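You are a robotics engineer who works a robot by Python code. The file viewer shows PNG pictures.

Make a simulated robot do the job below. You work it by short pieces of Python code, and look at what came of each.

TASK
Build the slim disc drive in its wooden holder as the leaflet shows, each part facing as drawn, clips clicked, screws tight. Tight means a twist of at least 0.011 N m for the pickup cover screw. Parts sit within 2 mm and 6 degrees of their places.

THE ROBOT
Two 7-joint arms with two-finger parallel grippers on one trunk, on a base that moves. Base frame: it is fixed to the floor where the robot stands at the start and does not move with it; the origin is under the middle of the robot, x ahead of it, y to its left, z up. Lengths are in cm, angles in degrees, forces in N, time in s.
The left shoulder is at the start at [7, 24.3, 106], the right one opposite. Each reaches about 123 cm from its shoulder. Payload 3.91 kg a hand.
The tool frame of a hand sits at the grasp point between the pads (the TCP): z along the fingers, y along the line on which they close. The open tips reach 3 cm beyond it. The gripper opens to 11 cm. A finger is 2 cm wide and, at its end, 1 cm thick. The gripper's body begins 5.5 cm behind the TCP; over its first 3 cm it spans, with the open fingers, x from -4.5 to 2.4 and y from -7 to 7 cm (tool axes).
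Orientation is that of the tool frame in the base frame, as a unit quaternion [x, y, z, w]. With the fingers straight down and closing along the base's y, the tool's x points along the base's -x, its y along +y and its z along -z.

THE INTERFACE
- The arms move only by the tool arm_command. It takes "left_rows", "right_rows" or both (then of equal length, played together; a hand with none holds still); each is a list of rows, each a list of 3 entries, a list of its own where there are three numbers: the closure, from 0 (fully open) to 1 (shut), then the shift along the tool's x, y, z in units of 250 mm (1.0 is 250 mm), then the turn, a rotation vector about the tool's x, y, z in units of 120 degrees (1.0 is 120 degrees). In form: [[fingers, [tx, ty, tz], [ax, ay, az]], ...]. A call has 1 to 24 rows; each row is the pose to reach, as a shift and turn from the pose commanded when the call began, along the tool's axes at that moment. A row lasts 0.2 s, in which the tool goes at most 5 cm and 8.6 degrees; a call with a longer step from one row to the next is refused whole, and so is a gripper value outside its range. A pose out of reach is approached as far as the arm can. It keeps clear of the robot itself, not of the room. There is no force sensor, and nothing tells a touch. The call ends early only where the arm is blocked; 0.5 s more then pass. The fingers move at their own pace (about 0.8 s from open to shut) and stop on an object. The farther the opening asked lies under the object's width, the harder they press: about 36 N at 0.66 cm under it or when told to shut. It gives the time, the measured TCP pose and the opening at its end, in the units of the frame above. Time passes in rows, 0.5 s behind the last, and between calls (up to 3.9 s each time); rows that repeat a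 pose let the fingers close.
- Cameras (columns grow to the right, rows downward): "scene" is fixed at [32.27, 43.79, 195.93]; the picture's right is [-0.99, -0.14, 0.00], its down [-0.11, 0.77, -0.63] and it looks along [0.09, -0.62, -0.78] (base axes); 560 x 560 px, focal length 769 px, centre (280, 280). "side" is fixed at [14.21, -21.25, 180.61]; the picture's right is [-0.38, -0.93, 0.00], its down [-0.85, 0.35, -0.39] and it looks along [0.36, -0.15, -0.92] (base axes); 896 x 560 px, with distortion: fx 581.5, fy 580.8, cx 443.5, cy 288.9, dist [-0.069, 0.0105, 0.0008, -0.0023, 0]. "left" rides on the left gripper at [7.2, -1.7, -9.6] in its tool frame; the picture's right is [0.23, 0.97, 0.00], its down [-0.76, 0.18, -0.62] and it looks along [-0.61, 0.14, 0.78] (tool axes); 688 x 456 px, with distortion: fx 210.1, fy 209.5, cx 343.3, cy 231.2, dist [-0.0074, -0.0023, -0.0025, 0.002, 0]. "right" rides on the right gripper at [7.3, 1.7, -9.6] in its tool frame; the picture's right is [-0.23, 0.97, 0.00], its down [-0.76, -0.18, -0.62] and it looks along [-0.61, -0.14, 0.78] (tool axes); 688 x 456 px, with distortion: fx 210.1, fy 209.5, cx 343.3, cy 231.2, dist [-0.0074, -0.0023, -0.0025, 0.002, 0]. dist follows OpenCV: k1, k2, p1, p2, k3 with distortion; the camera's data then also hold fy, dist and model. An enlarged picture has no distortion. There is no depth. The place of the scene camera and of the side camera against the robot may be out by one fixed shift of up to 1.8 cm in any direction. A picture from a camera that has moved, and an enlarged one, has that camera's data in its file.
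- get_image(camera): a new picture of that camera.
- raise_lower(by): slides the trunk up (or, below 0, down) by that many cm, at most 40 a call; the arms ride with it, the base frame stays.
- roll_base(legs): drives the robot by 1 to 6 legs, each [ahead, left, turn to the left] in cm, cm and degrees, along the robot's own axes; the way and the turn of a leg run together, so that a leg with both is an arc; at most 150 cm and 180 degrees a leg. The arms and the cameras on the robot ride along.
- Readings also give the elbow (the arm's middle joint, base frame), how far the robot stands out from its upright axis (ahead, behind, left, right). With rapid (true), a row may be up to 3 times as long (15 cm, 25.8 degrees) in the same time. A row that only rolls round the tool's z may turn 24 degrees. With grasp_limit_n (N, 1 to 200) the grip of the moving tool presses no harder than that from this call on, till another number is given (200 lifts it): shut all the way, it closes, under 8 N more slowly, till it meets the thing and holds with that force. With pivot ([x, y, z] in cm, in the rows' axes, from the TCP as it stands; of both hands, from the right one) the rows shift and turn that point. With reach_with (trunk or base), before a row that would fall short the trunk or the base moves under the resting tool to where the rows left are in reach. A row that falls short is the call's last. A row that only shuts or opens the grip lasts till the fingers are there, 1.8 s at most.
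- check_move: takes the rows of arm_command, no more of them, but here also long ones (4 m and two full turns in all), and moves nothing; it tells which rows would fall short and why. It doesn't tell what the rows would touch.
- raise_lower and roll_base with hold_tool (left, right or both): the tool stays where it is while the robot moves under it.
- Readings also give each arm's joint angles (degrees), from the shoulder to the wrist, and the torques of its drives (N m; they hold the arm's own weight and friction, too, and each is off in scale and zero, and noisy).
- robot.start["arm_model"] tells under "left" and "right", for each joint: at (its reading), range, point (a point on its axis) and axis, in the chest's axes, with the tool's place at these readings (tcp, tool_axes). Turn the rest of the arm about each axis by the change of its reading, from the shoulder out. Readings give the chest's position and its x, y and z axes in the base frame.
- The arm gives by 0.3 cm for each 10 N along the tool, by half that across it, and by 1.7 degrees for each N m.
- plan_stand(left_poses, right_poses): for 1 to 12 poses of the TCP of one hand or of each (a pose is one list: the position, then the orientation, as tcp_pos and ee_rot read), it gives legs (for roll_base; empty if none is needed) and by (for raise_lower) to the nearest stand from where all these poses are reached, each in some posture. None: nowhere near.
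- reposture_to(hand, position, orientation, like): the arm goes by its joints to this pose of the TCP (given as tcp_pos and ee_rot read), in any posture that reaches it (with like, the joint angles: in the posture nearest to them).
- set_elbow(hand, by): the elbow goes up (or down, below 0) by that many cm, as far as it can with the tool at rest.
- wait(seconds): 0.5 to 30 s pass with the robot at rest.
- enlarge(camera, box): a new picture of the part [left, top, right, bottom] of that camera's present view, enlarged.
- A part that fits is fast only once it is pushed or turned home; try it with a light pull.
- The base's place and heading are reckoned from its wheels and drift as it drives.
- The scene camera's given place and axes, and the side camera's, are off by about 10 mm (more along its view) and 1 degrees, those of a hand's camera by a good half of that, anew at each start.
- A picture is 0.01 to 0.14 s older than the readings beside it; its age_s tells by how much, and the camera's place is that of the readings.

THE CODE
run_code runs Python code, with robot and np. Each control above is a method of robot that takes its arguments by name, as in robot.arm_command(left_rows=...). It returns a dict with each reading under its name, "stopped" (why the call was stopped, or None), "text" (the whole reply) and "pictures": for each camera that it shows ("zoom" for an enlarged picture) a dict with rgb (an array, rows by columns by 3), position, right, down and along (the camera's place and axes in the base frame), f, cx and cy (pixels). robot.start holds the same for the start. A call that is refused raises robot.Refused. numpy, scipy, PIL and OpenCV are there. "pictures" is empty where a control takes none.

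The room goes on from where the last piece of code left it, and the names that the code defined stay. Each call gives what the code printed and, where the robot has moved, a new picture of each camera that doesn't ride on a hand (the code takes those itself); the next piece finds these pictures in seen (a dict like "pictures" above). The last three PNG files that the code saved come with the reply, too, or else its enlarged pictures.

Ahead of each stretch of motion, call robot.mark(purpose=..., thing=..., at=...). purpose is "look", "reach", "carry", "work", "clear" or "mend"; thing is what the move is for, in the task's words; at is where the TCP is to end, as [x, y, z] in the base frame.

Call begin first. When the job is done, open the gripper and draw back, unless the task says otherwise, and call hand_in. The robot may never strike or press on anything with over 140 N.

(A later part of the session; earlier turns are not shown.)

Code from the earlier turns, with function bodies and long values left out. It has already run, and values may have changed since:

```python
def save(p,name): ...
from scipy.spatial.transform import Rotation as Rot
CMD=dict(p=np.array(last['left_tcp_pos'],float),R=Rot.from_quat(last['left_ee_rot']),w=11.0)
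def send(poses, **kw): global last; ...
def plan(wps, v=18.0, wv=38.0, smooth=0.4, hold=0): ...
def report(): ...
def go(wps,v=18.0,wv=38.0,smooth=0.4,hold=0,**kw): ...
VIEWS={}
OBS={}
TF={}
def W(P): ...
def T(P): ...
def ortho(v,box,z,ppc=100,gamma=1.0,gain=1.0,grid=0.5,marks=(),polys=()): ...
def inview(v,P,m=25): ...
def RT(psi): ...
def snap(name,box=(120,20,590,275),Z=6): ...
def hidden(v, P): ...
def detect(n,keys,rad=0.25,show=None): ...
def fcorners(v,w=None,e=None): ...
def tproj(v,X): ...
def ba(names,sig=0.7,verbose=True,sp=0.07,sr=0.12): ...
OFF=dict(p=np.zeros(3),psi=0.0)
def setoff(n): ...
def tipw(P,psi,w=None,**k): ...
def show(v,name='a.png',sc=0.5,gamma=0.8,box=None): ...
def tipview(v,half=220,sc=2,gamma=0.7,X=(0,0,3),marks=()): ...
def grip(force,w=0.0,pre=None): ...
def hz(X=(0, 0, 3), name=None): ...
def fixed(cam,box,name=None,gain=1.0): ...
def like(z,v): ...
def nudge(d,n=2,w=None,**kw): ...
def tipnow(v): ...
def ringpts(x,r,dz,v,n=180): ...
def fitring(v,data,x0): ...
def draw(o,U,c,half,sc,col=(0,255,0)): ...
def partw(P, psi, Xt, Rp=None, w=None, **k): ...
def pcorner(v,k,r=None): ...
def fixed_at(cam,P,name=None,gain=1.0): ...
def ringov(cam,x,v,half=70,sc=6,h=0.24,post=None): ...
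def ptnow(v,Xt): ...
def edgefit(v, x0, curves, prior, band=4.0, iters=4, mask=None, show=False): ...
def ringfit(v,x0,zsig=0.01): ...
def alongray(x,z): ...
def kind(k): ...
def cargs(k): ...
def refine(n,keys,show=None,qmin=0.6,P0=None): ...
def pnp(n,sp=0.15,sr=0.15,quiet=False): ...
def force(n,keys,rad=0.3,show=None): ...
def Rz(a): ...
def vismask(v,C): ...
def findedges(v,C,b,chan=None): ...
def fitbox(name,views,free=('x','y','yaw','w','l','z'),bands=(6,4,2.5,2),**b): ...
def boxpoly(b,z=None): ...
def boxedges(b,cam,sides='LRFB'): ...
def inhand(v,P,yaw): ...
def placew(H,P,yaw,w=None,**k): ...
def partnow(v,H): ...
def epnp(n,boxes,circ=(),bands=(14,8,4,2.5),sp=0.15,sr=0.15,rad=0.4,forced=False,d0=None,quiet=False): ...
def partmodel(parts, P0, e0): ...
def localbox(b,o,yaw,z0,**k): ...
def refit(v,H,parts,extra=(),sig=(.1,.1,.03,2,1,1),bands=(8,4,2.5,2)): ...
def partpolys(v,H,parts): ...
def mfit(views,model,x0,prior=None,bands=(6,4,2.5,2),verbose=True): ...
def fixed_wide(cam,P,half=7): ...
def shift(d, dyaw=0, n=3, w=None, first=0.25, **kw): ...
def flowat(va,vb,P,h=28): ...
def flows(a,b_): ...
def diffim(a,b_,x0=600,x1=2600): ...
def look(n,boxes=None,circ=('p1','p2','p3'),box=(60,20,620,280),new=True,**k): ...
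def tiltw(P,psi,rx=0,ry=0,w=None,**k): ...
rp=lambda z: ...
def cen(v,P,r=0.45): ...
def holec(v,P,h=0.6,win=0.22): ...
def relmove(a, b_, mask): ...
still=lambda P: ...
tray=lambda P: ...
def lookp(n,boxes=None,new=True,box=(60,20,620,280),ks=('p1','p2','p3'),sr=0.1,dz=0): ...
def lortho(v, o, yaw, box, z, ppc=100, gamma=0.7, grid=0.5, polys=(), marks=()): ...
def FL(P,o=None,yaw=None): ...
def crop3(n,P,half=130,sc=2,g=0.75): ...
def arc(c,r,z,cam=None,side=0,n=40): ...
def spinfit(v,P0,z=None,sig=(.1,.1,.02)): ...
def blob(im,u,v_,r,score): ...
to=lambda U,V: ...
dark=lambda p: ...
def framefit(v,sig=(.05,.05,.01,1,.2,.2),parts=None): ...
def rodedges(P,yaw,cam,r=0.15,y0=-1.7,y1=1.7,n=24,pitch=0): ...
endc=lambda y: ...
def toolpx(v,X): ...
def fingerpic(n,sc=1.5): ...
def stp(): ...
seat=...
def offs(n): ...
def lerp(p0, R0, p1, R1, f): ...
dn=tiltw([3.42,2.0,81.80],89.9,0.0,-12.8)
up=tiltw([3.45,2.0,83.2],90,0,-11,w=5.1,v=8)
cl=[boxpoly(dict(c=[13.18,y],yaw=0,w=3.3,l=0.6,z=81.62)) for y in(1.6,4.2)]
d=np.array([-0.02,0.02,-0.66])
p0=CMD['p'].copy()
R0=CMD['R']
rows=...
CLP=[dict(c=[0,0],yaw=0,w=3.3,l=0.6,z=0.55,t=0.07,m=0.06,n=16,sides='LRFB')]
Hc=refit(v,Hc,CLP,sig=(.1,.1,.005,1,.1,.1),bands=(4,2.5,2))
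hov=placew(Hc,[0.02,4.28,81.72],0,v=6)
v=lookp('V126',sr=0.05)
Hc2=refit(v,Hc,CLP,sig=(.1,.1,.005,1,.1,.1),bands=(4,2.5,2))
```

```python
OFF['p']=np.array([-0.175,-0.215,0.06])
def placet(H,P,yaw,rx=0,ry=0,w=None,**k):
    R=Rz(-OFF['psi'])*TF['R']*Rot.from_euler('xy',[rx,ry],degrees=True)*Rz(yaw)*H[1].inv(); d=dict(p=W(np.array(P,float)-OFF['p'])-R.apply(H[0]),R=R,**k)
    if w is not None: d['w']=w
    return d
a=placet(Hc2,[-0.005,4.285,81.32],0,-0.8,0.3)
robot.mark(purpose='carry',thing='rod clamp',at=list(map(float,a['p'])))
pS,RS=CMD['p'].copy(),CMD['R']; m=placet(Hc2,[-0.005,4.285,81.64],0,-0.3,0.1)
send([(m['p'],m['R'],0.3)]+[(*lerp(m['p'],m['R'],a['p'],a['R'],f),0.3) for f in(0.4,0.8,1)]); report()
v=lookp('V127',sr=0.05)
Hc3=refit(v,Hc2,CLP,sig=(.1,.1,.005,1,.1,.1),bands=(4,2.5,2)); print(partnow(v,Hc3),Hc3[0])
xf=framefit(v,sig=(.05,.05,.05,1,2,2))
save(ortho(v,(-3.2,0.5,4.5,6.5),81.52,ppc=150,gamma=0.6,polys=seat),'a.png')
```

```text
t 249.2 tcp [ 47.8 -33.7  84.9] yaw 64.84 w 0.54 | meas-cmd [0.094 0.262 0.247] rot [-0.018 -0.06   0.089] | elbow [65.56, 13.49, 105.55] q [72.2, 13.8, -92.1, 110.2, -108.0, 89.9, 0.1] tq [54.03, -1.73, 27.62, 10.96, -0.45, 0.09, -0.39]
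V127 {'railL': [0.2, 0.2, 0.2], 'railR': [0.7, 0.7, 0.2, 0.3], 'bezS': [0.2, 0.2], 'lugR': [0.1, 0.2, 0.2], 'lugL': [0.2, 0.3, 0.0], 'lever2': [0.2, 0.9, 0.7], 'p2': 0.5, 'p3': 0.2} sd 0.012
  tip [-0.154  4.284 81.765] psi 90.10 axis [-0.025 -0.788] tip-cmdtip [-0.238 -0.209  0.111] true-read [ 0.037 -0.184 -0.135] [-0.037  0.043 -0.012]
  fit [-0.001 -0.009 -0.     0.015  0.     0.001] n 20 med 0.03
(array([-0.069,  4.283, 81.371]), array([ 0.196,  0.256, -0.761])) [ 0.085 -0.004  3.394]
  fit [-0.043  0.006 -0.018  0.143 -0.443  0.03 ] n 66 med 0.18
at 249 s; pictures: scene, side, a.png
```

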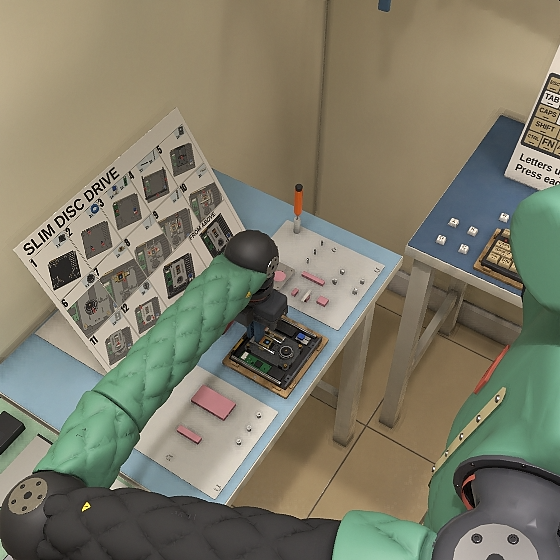

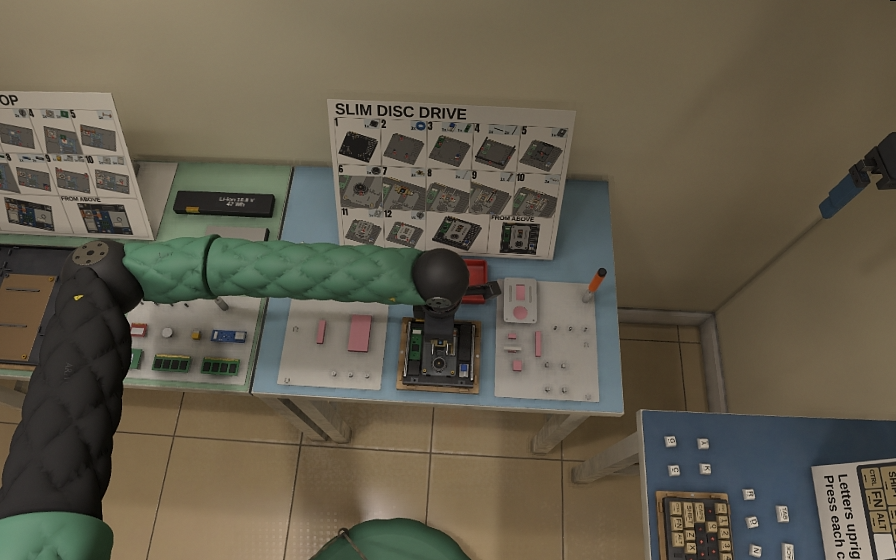

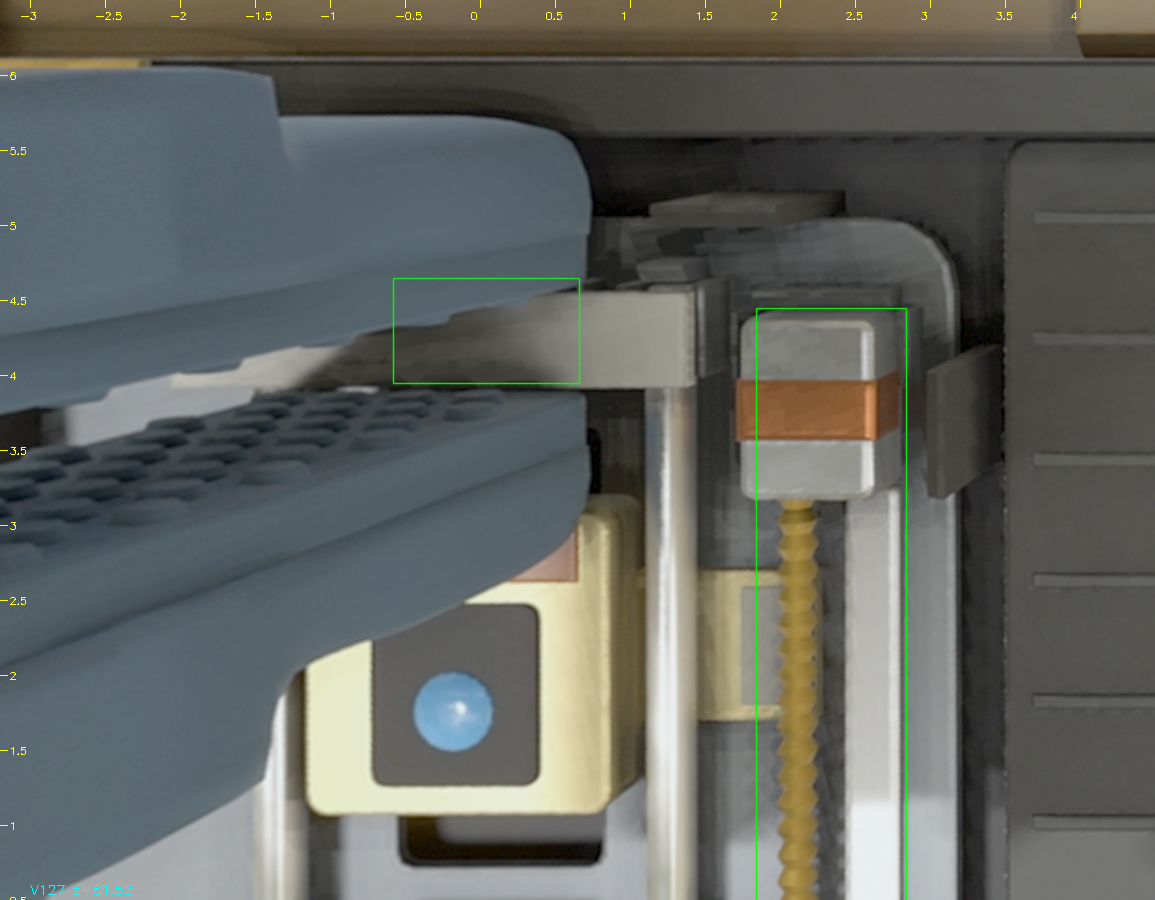

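```python
OFF['p']=np.array([-0.195,-0.215,0.07])
a=placet(Hc3,[-0.02,4.29,81.16],0,-2.5,2.2); b=placet(Hc3,[-0.02,4.29,80.58],0,-2.5,2.2)
robot.mark(purpose='work',thing='rod clamp',at=list(map(float,a['p'])))
pS,RS=CMD['p'].copy(),CMD['R']
send([(*lerp(pS,RS,a['p'],a['R'],f),0.3) for f in(0.5,1)]+[(*lerp(a['p'],a['R'],b['p'],b['R'],f),0.3) for f in(0.35,0.7,1)]); report()
v=lookp('V128',sr=0.05)
Hc4=refit(v,Hc3,CLP,sig=(.1,.1,.1,1,.5,.1),bands=(6,4,2.5,2)); print(partnow(v,Hc4),Hc4[0])
xf=framefit(v,sig=(.05,.05,.05,1,2,2))
save(ortho(v,(-3.2,0.5,4.5,6.5),81.52,ppc=150,gamma=0.6,polys=seat),'a.png')
```

```text
t 250.4 tcp [ 47.6  -33.81  84.58] yaw 64.89 w 0.54 | meas-cmd [-0.159  0.308  0.679] rot [0.204 0.354 0.061] | elbow [65.15, 12.58, 105.57] q [72.3, 12.8, -92.3, 108.5, -105.8, 91.4, -0.6] tq [45.49, -2.23, 16.82, 5.29, -1.0, -0.07, -0.24]
V128 {'railL': [0.3, 0.3, 0.3], 'railR': [0.5, 0.7, 0.2, 0.3], 'bezS': [0.2, 0.2], 'lugR': [0.2, 0.3, 0.3], 'lugL': [0.2, 0.2, 0.2], 'lever2': [0.2, 0.7, 0.8], 'p2': 0.3, 'p3': 0.4} sd 0.009
  tip [-0.122  4.265 81.537] psi 90.11 axis [-1.977 -2.925] tip-cmdtip [-0.225 -0.253  0.631] true-read [-0.014  0.043 -0.048] [-0.023 -0.003 -0.051]
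  fit [ 0.001 -0.008 -0.017  0.203  0.013  0.001] n 22 med 0.03
(array([-0.05 ,  4.241, 81.124]), array([ 0.41 ,  2.221, -2.899])) [0.087 0.003 3.411]
  fit [-0.021 -0.006 -0.004 -0.581  0.949  0.425] n 52 med 0.13
at 250 s; pictures: scene, side, a.png
```

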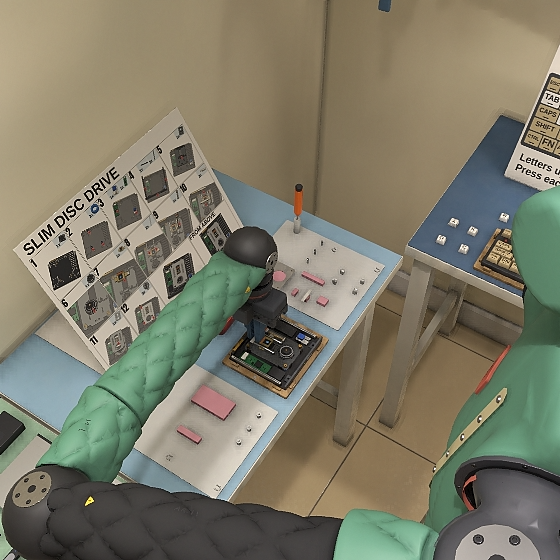

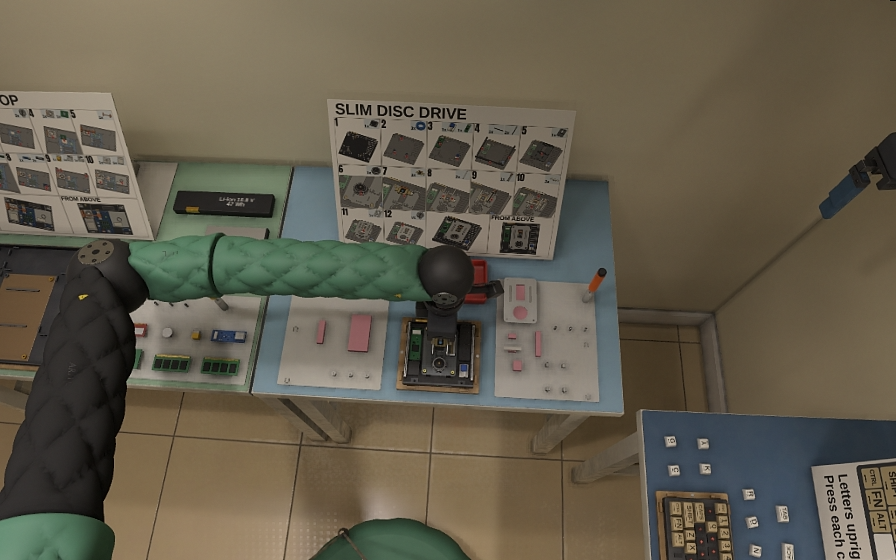

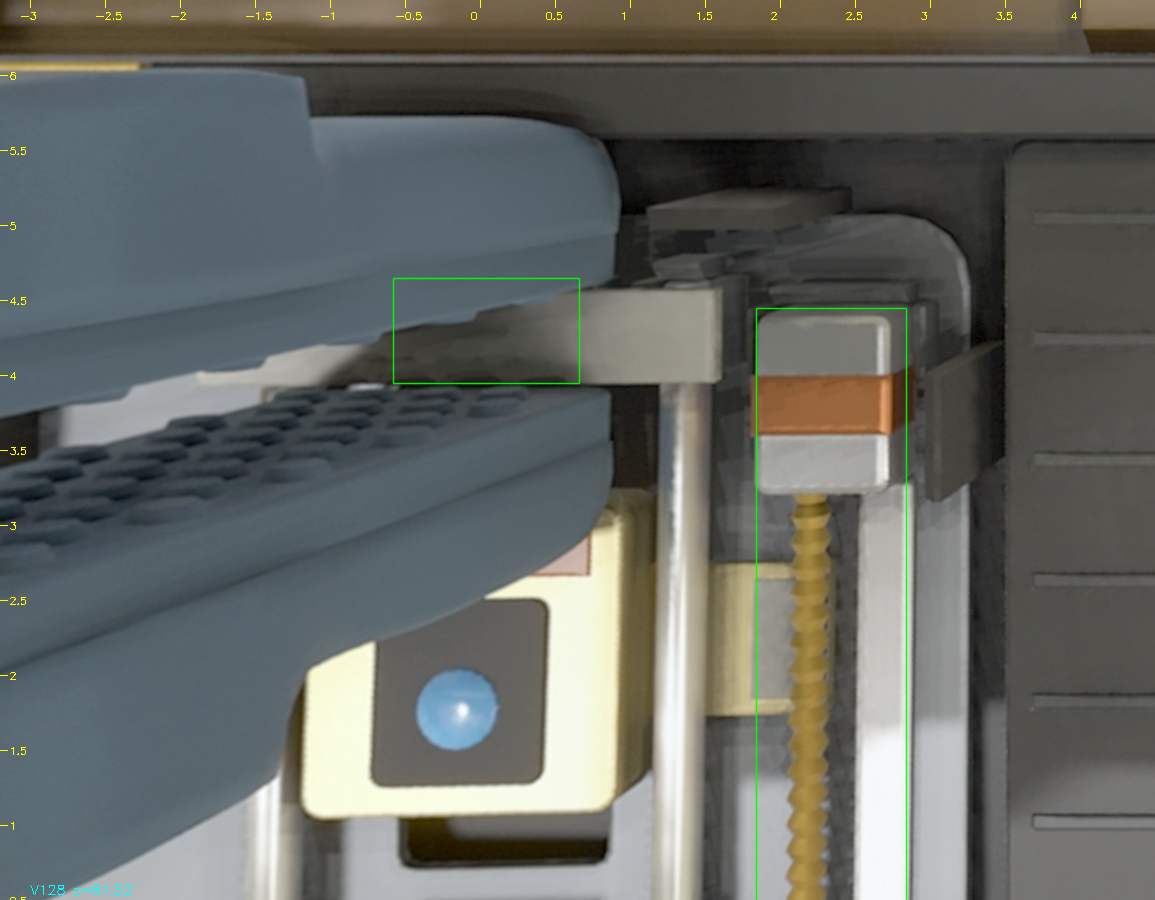

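```python
OFF['p']=np.array([-0.205,-0.225,0.04])
a=placet(Hc4,[-0.03,4.27,81.10],0,-2.6,2.1); b=placet(Hc4,[-0.02,4.28,81.27],0,-0.8,0); c=placet(Hc4,[-0.02,4.28,81.47],0,-0.8,0)
robot.mark(purpose='work',thing='rod clamp',at=list(map(float,c['p'])))
pS,RS=CMD['p'].copy(),CMD['R']
send([(*lerp(pS,RS,a['p'],a['R'],f),0.3) for f in(0.5,1)]+[(b['p'],b['R'],0.3),(c['p'],c['R'],0.3)]); report()
v=lookp('V129',sr=0.05)
Hc5=refit(v,Hc4,CLP,sig=(.1,.1,.1,1,.5,.1),bands=(6,4,2.5,2)); print(partnow(v,Hc5),Hc5[0])
xf=framefit(v,sig=(.05,.05,.2,1,2,2))
save(ortho(v,(-3.2,-4.5,4.5,5.5),81.52,ppc=110,gamma=0.6,polys=seat),'a.png')
save(ortho(VIEWS['V127'],(-3.2,-4.5,4.5,5.5),81.52,ppc=110,gamma=0.6,polys=seat),'b.png')
flows('V128','V129')
```

```text
t 251.7 tcp [ 47.75 -33.8   84.83] yaw 64.58 w 0.53 | meas-cmd [ 0.023  0.168 -0.01 ] rot [0.179 0.155 0.053] | elbow [65.53, 13.65, 105.68] q [72.2, 13.8, -92.0, 110.2, -107.8, 89.7, -0.3] tq [56.19, -3.3, 29.61, 8.79, -0.67, 0.08, -0.22]
V129 {'railL': [0.5, 0.5, 0.4], 'railR': [0.8, 1.0, 0.0, 0.2], 'bezS': [0.2, 0.3], 'lugR': [0.1, 0.1, 0.0], 'lugL': [0.0, 0.2, 0.2], 'lever2': [0.2, 1.0, 0.7], 'p2': 0.5, 'p3': 0.3} sd 0.021
  tip [-0.108  4.293 81.723] psi 89.85 axis [ 0.211 -1.402] tip-cmdtip [-0.205 -0.221 -0.118] true-read [-0.042 -0.14  -0.108] [ 0.097  0.348 -0.004]
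  fit [ 0.009 -0.002 -0.022 -0.057  0.009  0.001] n 22 med 0.02
(array([-0.011,  4.278, 81.29 ]), array([ 0.092,  0.042, -1.372])) [0.095 0.004 3.433]
  fit [-0.052 -0.014 -0.014  0.109  0.02  -0.144] n 72 med 0.23
V128 V129 {'p2': [5.1, 5.3], 'p3': [-0.7, -4.4], 'latch': [-8.9, -4.3], 'lug': [-3.6, -4.3], 'wr': [-14.2, -4.6], 'cleatFR': [-11.9, -5.7], 'rail': [29.8, 0.4], 'lugL': [7.1, 11.0], 'guide': [7.7, -0.6], 'rib': [11.3, 37.9], 'lever': [-5.5, -5.9], 'plateF': [-3.4, -5.4], 'ftab': [-0.5, -2.6], 'fwin': [-1.9, -1.5], 'hub': [0.0, -2.4], 'lens': [-1.5, -3.9], 'fsock': [0.3, -1.4], 'rodF': [0.0, -1.8], 'band': [0.7, 2.3]}
at 252 s; pictures: scene, side, a.png, b.png
```

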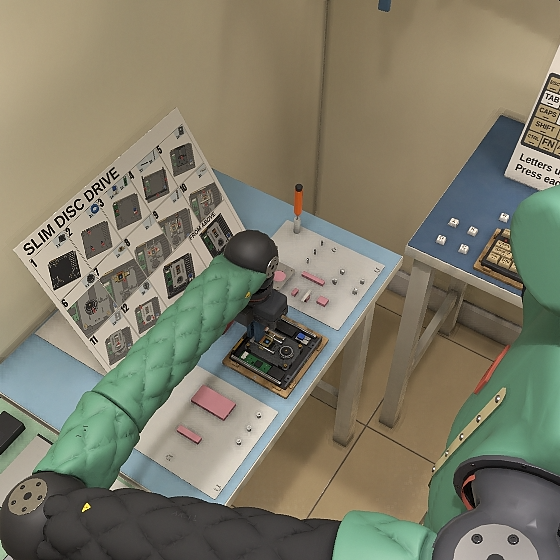

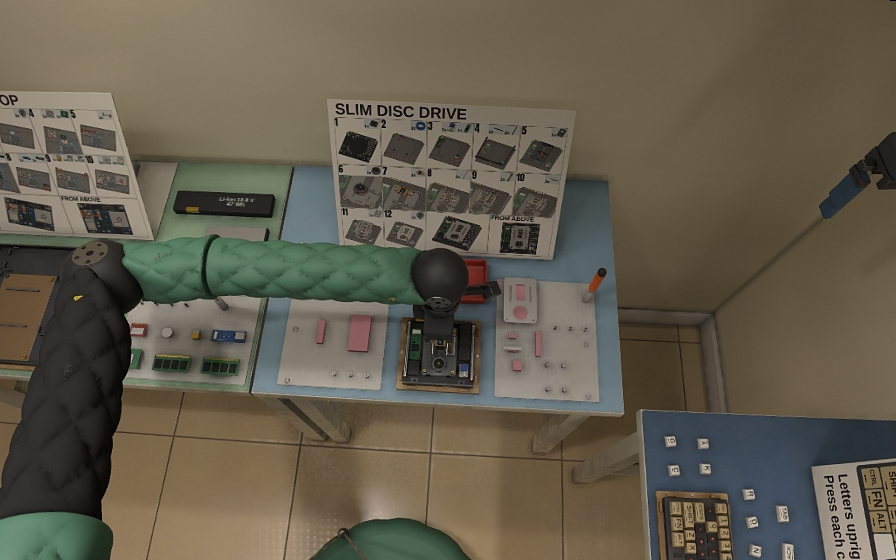

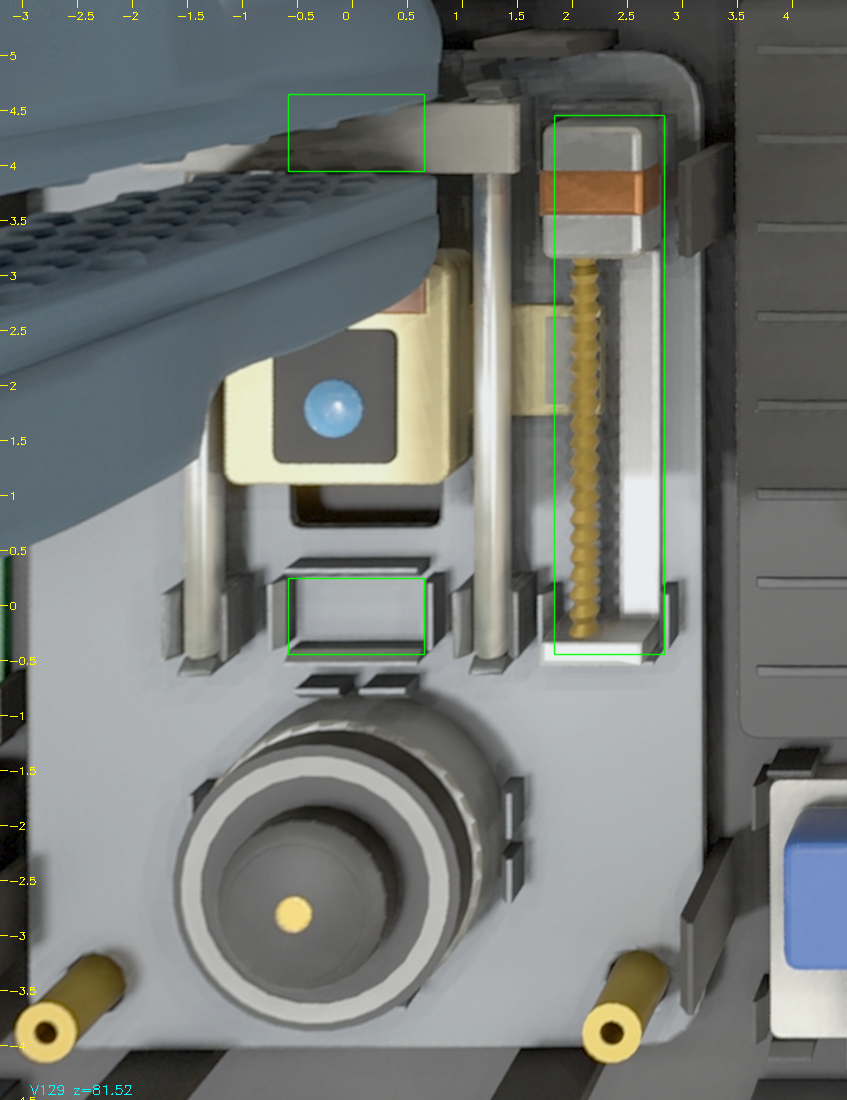

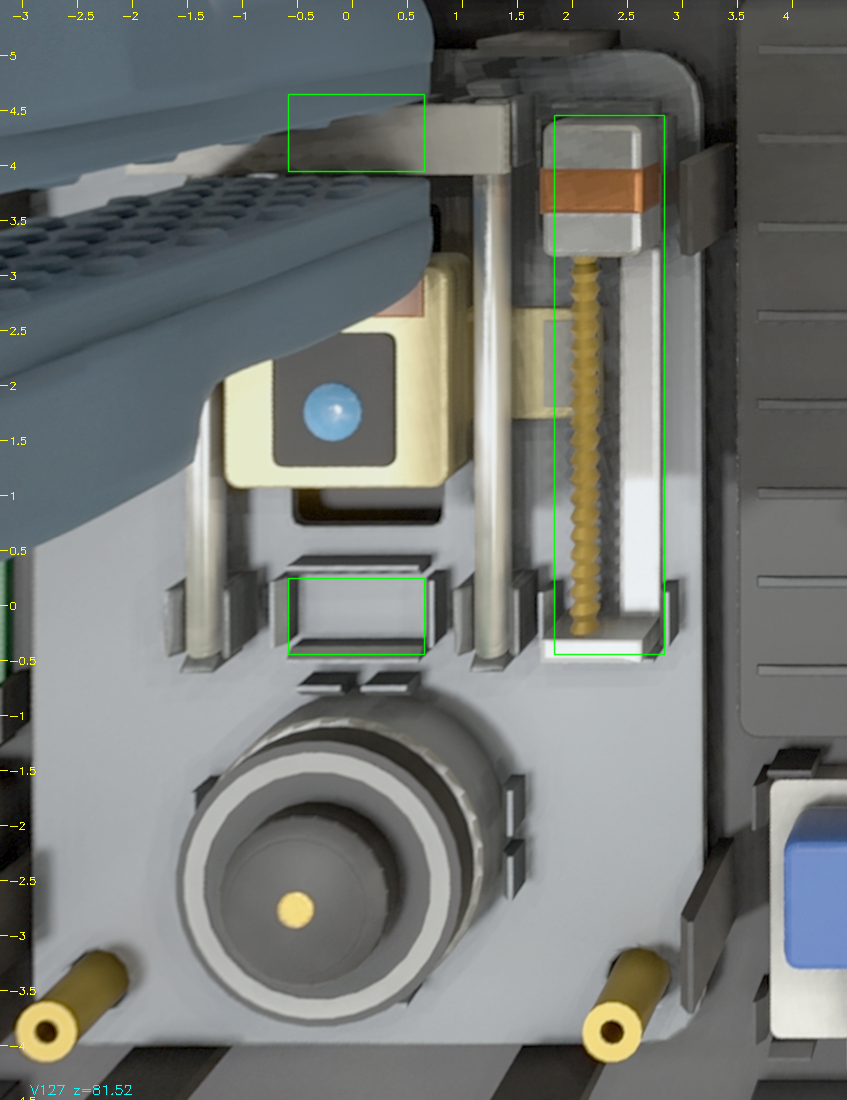

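```python
def holder(P):
    if 6.6<P[0]<7.3 and abs(P[1])<7.0 : return 80.81
    if P[0]>10.3 and P[0]<14 and -7.5<P[1]<0: return 80.27
    if P[1]>10 and P[1]<19 and abs(P[0])<6: return 82.0
    return None
for a_,b_ in(('V127','V129'),('V128','V129'),('V126','V129')):
    print(a_,b_,'cmd',TF['R'].inv().apply(VIEWS[b_]['cmd'][0]+VIEWS[b_]['cmd'][1].apply([0,0,3])-VIEWS[a_]['cmd'][0]-VIEWS[a_]['cmd'][1].apply([0,0,3])))
    for nm,m in(('still',still),('holder',holder),('tray',tray)):
        try: print('   ',nm,relmove(a_,b_,m))
        except Exception as e: print(nm,e)
save(np.hstack([ortho(VIEWS[n],(2,-8,9,8),81.0,ppc=65,gamma=0.6) for n in('V127','V129')]),'a.png')
save(fixed_wide('side',[0,1,81.5]),'b.png')
```

```text
V127 V129 cmd [0.012 0.022 0.187]
    still (array([ 0.03 , -0.007,  0.056]), array([-0.151, -0.126, -0.242]), 23, 0.1248233192456496)
    holder (array([ 0.031, -0.007,  0.053]), array([-0.199, -0.098, -0.244]), 19, 0.14476317750052203)
    tray (array([ 0.045,  0.023, -0.063]), array([-0.649, -0.623, -0.221]), 225, 0.4103361583139531)
V128 V129 cmd [-0.007 -0.004  0.935]
    still (array([0.027, 0.038, 0.368]), array([ 1.465, -0.99 , -0.215]), 27, 0.8648123801513066)
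    holder (array([0.033, 0.009, 0.332]), array([ 1.217, -0.499, -0.25 ]), 16, 0.25865183592054564)
    tray (array([0.016, 0.025, 0.02 ]), array([-0.299, -0.358, -0.146]), 221, 1.2657758766100642)
V126 V129 cmd [ 0.013  0.053 -0.223]
    still (array([-0.015,  0.039, -0.255]), array([-0.9  ,  0.697, -0.254]), 23, 0.27425500080272514)
    holder (array([-0.029,  0.039, -0.346]), array([-0.858, -0.097, -0.255]), 19, 0.21063481435635367)
    tray (array([-0.007,  0.044, -0.459]), array([-1.361, -0.279, -0.312]), 225, 0.6867962884020926)
at 252 s; pictures: a.png, b.png
```

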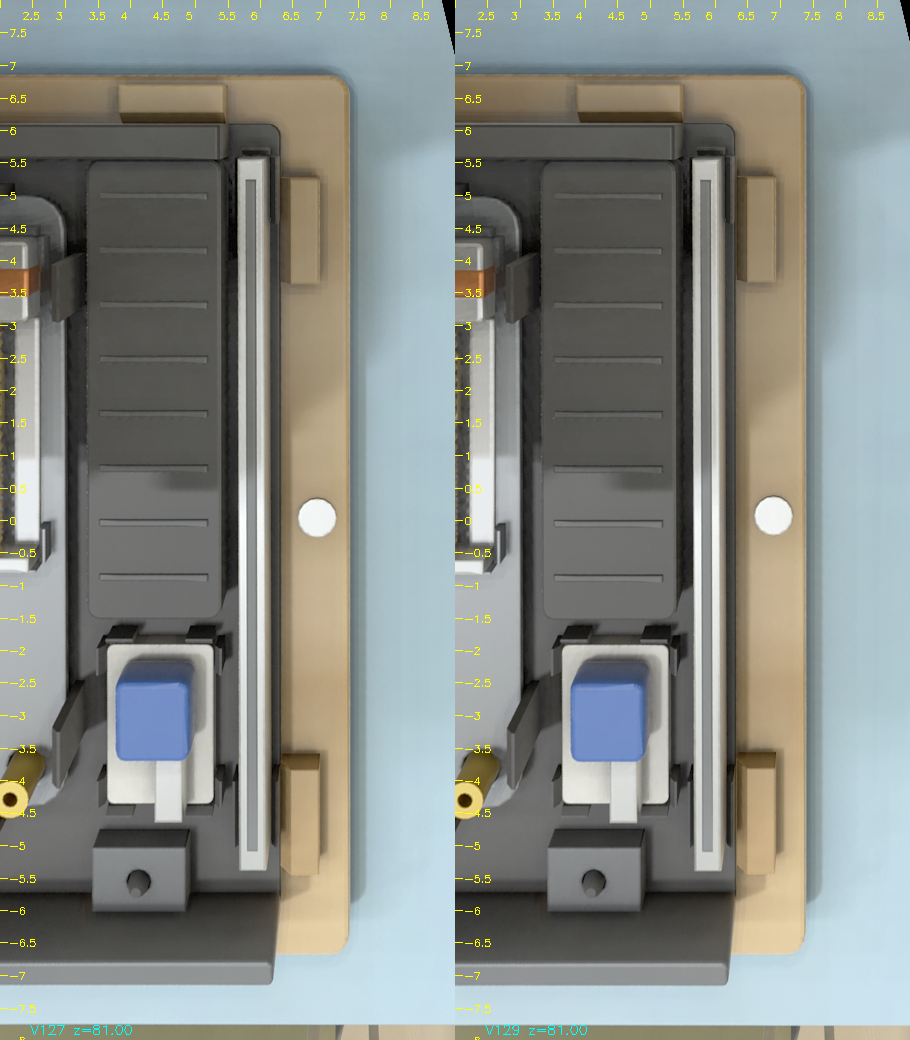

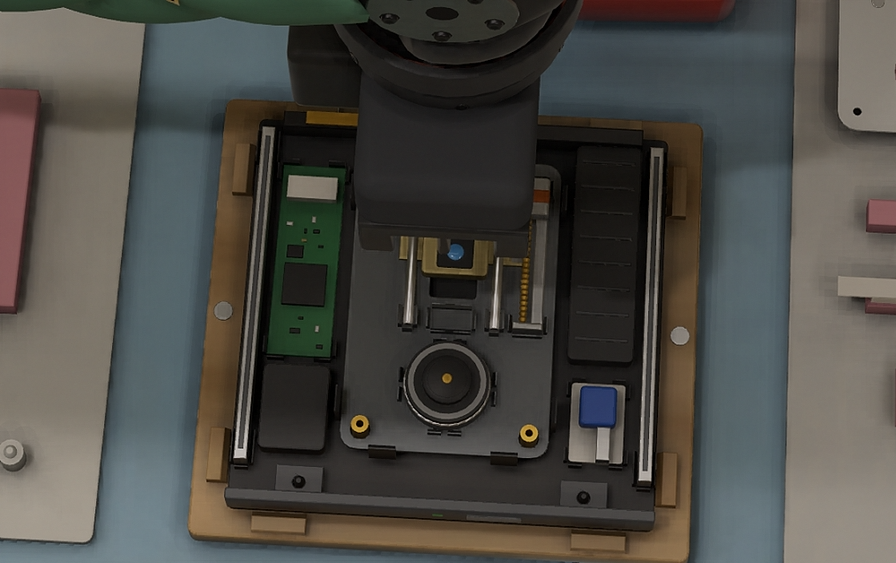

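```python
d=[0.0,-0.08,0.03]
robot.mark(purpose='work',thing='rod clamp',at=list(map(float,CMD['p']+TF['R'].apply(d))))
nudge(d,2)
v=lookp('V130',sr=0.1)
Hc6=refit(v,Hc5,CLP,sig=(.1,.1,.1,1,.5,.1),bands=(6,4,2.5,2)); print(partnow(v,Hc6),Hc6[0])
xf=framefit(v,sig=(.05,.05,.2,1,2,2))
save(ortho(v,(-3.2,-4.5,4.5,5.5),81.52,ppc=110,gamma=0.6,polys=seat),'a.png')
for a_,b_ in(('V127','V130'),('V129','V130')):
    print(a_,b_,'cmd',TF['R'].inv().apply(VIEWS[b_]['cmd'][0]+VIEWS[b_]['cmd'][1].apply([0,0,3])-VIEWS[a_]['cmd'][0]-VIEWS[a_]['cmd'][1].apply([0,0,3])))
    for nm,m in(('still',still),('holder',holder),('tray',tray)): print('   ',nm,relmove(a_,b_,m))
flows('V129','V130')
```

```text
t 252.2 tcp [ 47.58 -33.89  84.98] yaw 64.58 w 0.53 | meas-cmd [-0.075  0.043  0.11 ] rot [0.082 0.094 0.054] | elbow [65.41, 13.42, 105.71] q [72.2, 13.8, -92.0, 110.3, -107.9, 89.7, -0.2] tq [55.95, -2.8, 27.96, 10.7, -0.5, 0.22, -0.36]
V130 {'railL': [0.1, 0.2, 0.2], 'railR': [0.7, 0.7, 0.3, 0.3], 'bezS': [0.2, 0.3], 'lugR': [0.2, 0.3, 0.2], 'lugL': [0.2, 0.0, 0.2], 'lever2': [0.2, 0.9, 0.5], 'p2': 0.3, 'p3': 0.4} sd 0.014
  tip [-0.08   4.28  81.855] psi 89.86 axis [ 0.227 -0.909] tip-cmdtip [-0.177 -0.154 -0.016] true-read [-0.168 -0.064 -0.125] [-0.031 -0.03   0.005]
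  fit [-0.002  0.001 -0.011  0.253  0.002  0.002] n 22 med 0.12
(array([ 0.015,  4.269, 81.411]), array([ 0.355,  0.028, -0.877])) [0.093 0.003 3.444]
  fit [-0.043 -0.019  0.018 -0.053 -0.184  0.877] n 69 med 0.27
V127 V130 cmd [ 0.012 -0.058  0.217]
    still (array([ 0.079, -0.012,  0.137]), array([ 0.038, -0.085, -0.248]), 23, 0.1550115594707222)
    holder (array([ 0.076, -0.012,  0.118]), array([ 0.019, -0.212, -0.249]), 19, 0.12071121294047771)
    tray (array([0.078, 0.001, 0.017]), array([-0.6  , -0.309, -0.26 ]), 225, 0.6609131981311975)
V129 V130 cmd [ 0.   -0.08  0.03]
    still (array([ 0.049, -0.003,  0.088]), array([ 0.155,  0.11 , -0.004]), 26, 0.13203369859650138)
    holder (array([ 0.045, -0.004,  0.062]), array([ 0.228, -0.16 , -0.002]), 19, 0.07750169199954371)
    tray (array([0.013, 0.005, 0.034]), array([-0.431,  0.062,  0.141]), 219, 0.33460166301154004)
V129 V130 {'p2': [-3.5, -2.3], 'p3': [-5.5, -1.1], 'latch': [-6.4, -0.6], 'lug': [-4.9, 0.6], 'wr': [-5.2, 4.2], 'cleatFR': [-6.4, 3.3], 'lugL': [-2.2, -1.0], 'guide': [-2.3, -3.4], 'rib': [-5.2, -2.8], 'lever': [-5.9, 0.3], 'plateF': [-5.3, 0.3], 'ftab': [-4.0, -2.8], 'fwin': [-1.6, -1.8], 'hub': [-3.2, -2.2], 'lens': [-1.1, -1.1], 'fsock': [-2.1, -1.4], 'rodF': [-1.9, -1.1], 'band': [0.3, 0.3]}
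at 252 s; pictures: scene, side, a.png
```

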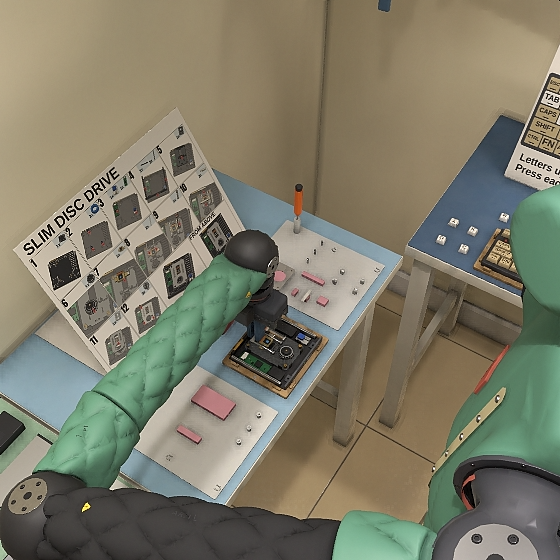

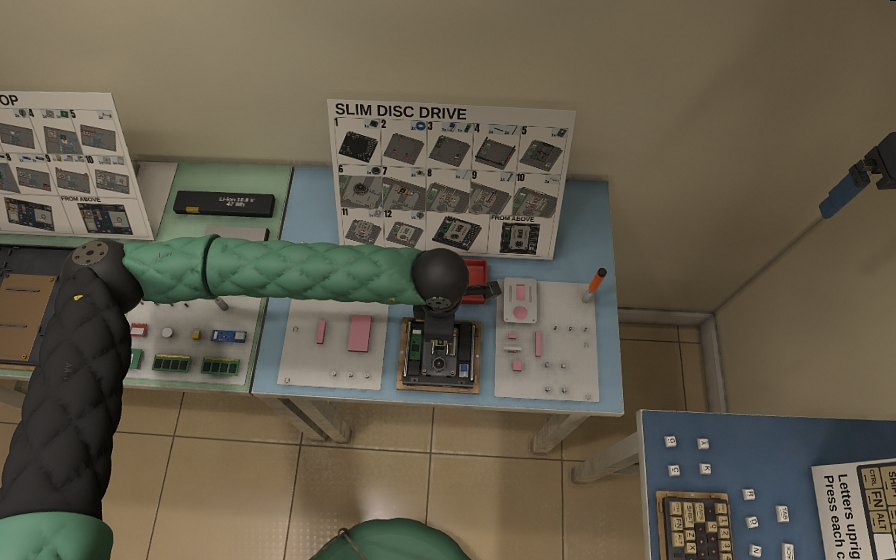

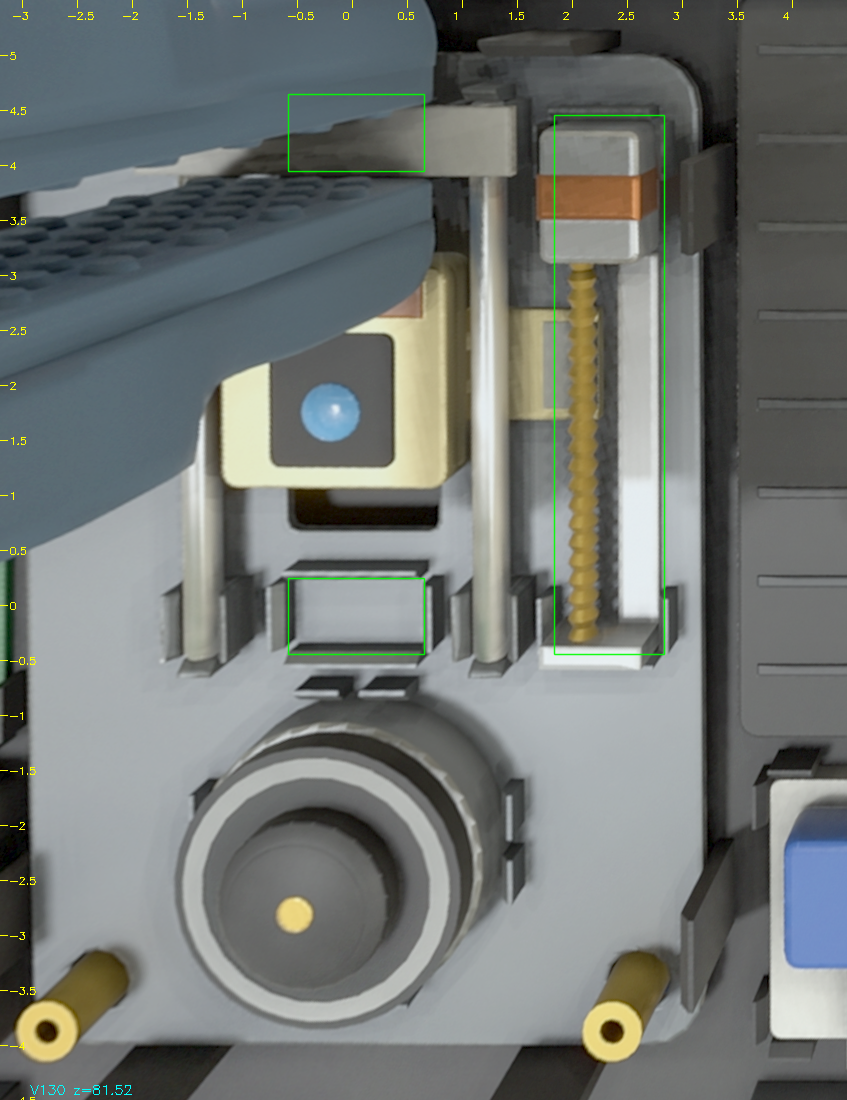

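```python
d=[-0.02,0.01,0.16]
robot.mark(purpose='work',thing='rod clamp',at=list(map(float,CMD['p']+TF['R'].apply(d))))
nudge(d,2)
v=lookp('V131',sr=0.1)
Hc7=refit(v,Hc6,CLP,sig=(.1,.1,.1,1,.5,.1),bands=(6,4,2.5,2)); print(partnow(v,Hc7),Hc7[0])
xf=framefit(v,sig=(.05,.05,.2,1,2,2))
save(ortho(v,(-3.2,-4.5,4.5,5.5),81.52,ppc=110,gamma=0.6,polys=seat),'a.png')
for a_,b_ in(('V130','V131'),):
    for nm,m in(('still',still),('holder',holder),('tray',tray)): print('   ',nm,relmove(a_,b_,m))
flows('V130','V131')
```

```text
t 252.6 tcp [ 47.7  -33.69  85.26] yaw 64.58 w 0.53 | meas-cmd [0.028 0.23  0.23 ] rot [0.082 0.094 0.054] | elbow [65.23, 13.45, 105.75] q [72.3, 13.9, -91.9, 110.4, -107.8, 89.8, -0.2] tq [54.2, -3.15, 28.13, 10.36, -0.37, 0.48, -0.46]
V131 {'railL': [0.0, 0.2, 0.2], 'railR': [0.7, 0.8, 0.3, 0.3], 'bezS': [0.2, 0.3], 'lugR': [0.2, 0.2, 0.2], 'lugL': [0.1, 0.2, 0.2], 'lever2': [0.2, 0.7, 0.5], 'p2': 0.3, 'p3': 0.3} sd 0.014
  tip [-0.127  4.274 82.022] psi 89.83 axis [ 0.243 -0.91 ] tip-cmdtip [-0.204 -0.171 -0.009] true-read [ 0.016 -0.093 -0.239] [-0.045 -0.022 -0.023]
  fit [ 0.009 -0.003  0.008  0.377 -0.005  0.002] n 22 med 0.14
(array([-0.024,  4.26 , 81.586]), array([ 0.704,  0.007, -0.876])) [0.102 0.006 3.436]
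  fit [-0.019  0.002  0.046 -0.892  0.563  1.107] n 46 med 0.29
    still (array([-0.088,  0.002,  0.175]), array([-0.045,  0.077, -0.001]), 23, 0.20825328132696086)
    holder (array([-0.085,  0.003,  0.187]), array([-0.096,  0.225, -0.01 ]), 18, 0.1269894004566936)
    tray (array([-0.016, -0.011, -0.019]), array([-1.136,  0.168, -0.274]), 215, 0.32329883602596965)
V130 V131 {'p2': [-2.5, -10.7], 'p3': [-4.7, -11.0], 'latch': [-5.5, -10.5], 'lug': [-6.1, -10.5], 'wr': [-1.7, -13.2], 'cleatFR': [-5.5, -13.2], 'rail': [-25.5, -0.7], 'lugL': [-2.3, -10.1], 'guide': [-2.5, -7.4], 'rib': [-5.0, -7.3], 'lever': [-6.2, -10.5], 'plateF': [-5.5, -10.4], 'ftab': [-3.4, -9.5], 'fwin': [-0.7, -4.8], 'hub': [-1.9, -8.5], 'lens': [-0.7, -3.5], 'fsock': [-2.1, -5.8], 'rodF': [-2.4, -6.0], 'band': [-1.2, -1.3]}
at 253 s; pictures: scene, side, a.png
```

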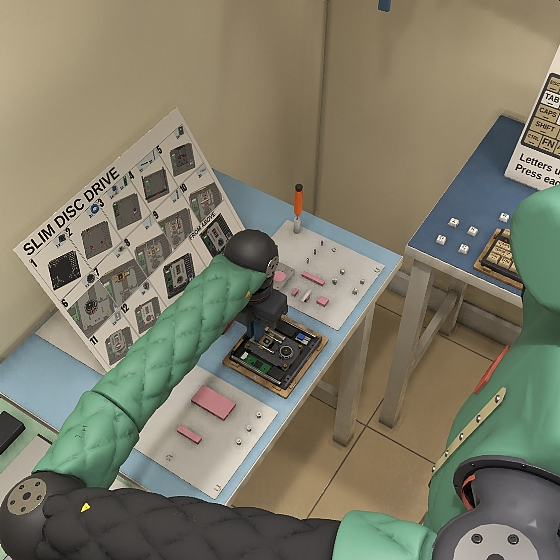

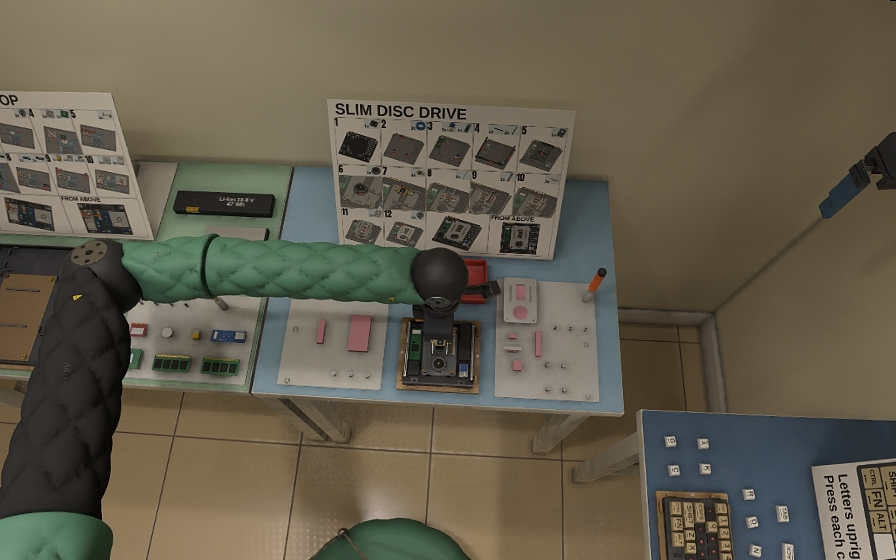

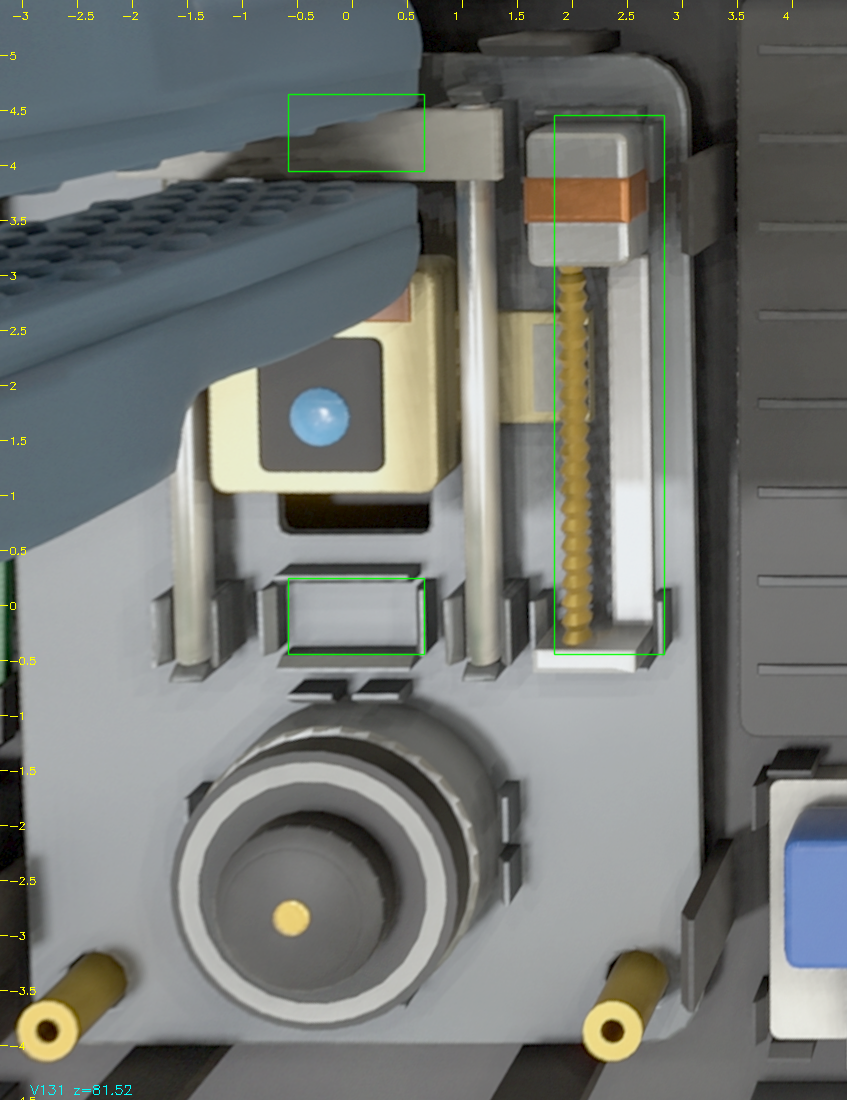

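```python
p0,R0=CMD['p'].copy(),CMD['R']; dn=p0+TF['R'].apply([0.03,-0.01,-0.25])
robot.mark(purpose='clear',thing='rod clamp',at=list(map(float,dn+[0,0,1.4])))
send([(dn,R0,0.3),(dn,R0,0.3),(dn,R0,0.9),(dn,R0,0.9),(dn+[0,0,0.1],R0,0.9)],grasp_limit_n=24)
OFF['p']=np.array([-0.15,-0.06,0.07])
hov=tipw([13.18,2.53,82.1],0,4.0,v=7)
up=dict(p=dn+[0,0,1.5],R=R0,w=1.0,v=8)
rows=plan([up,tipw([12.4,2.6,83.3],5,4.0),hov],18,38,0.4,0)
send(rows[:2])
robot.mark(purpose='reach',thing='rod clamp',at=list(map(float,hov['p'])))
send(rows[2:]); report()
v=snap('V132',(60,20,620,280)); epnp('V132',['matR'],['wr','ch1','ch2','ch3'],sr=0.08)
save(ortho(v,(10.5,0.3,16,5.6),81.62,ppc=170,gamma=1.0,polys=cl[:1]),'a.png')
save(fixed_wide('side',[0,1,81.5]),'b.png')
```

```text
t 258.6 tcp [ 40.13 -44.96  85.1 ] yaw -25.29 w 4.01 | meas-cmd [-0.163  0.146  0.07 ] rot [-0.149  0.385 -0.12 ] | elbow [62.94, -0.22, 110.44] q [78.6, -0.8, -98.6, 101.4, -103.2, 83.7, -83.2] tq [54.08, -4.29, 28.74, 7.65, -0.32, 0.21, -0.25]
V132 {'matR': [0.2, 0.0, 0.3], 'wr': 2.5, 'ch2': 0.6} sd 0.012
  tip [13.17   2.394 82.059] psi -0.08 axis [ 0.209 -0.233] tip-cmdtip [-0.16  -0.196  0.029] true-read [-0.109  0.025 -0.041] [ 0.058 -0.085 -0.063]
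at 259 s; pictures: scene, side, a.png, b.png
```

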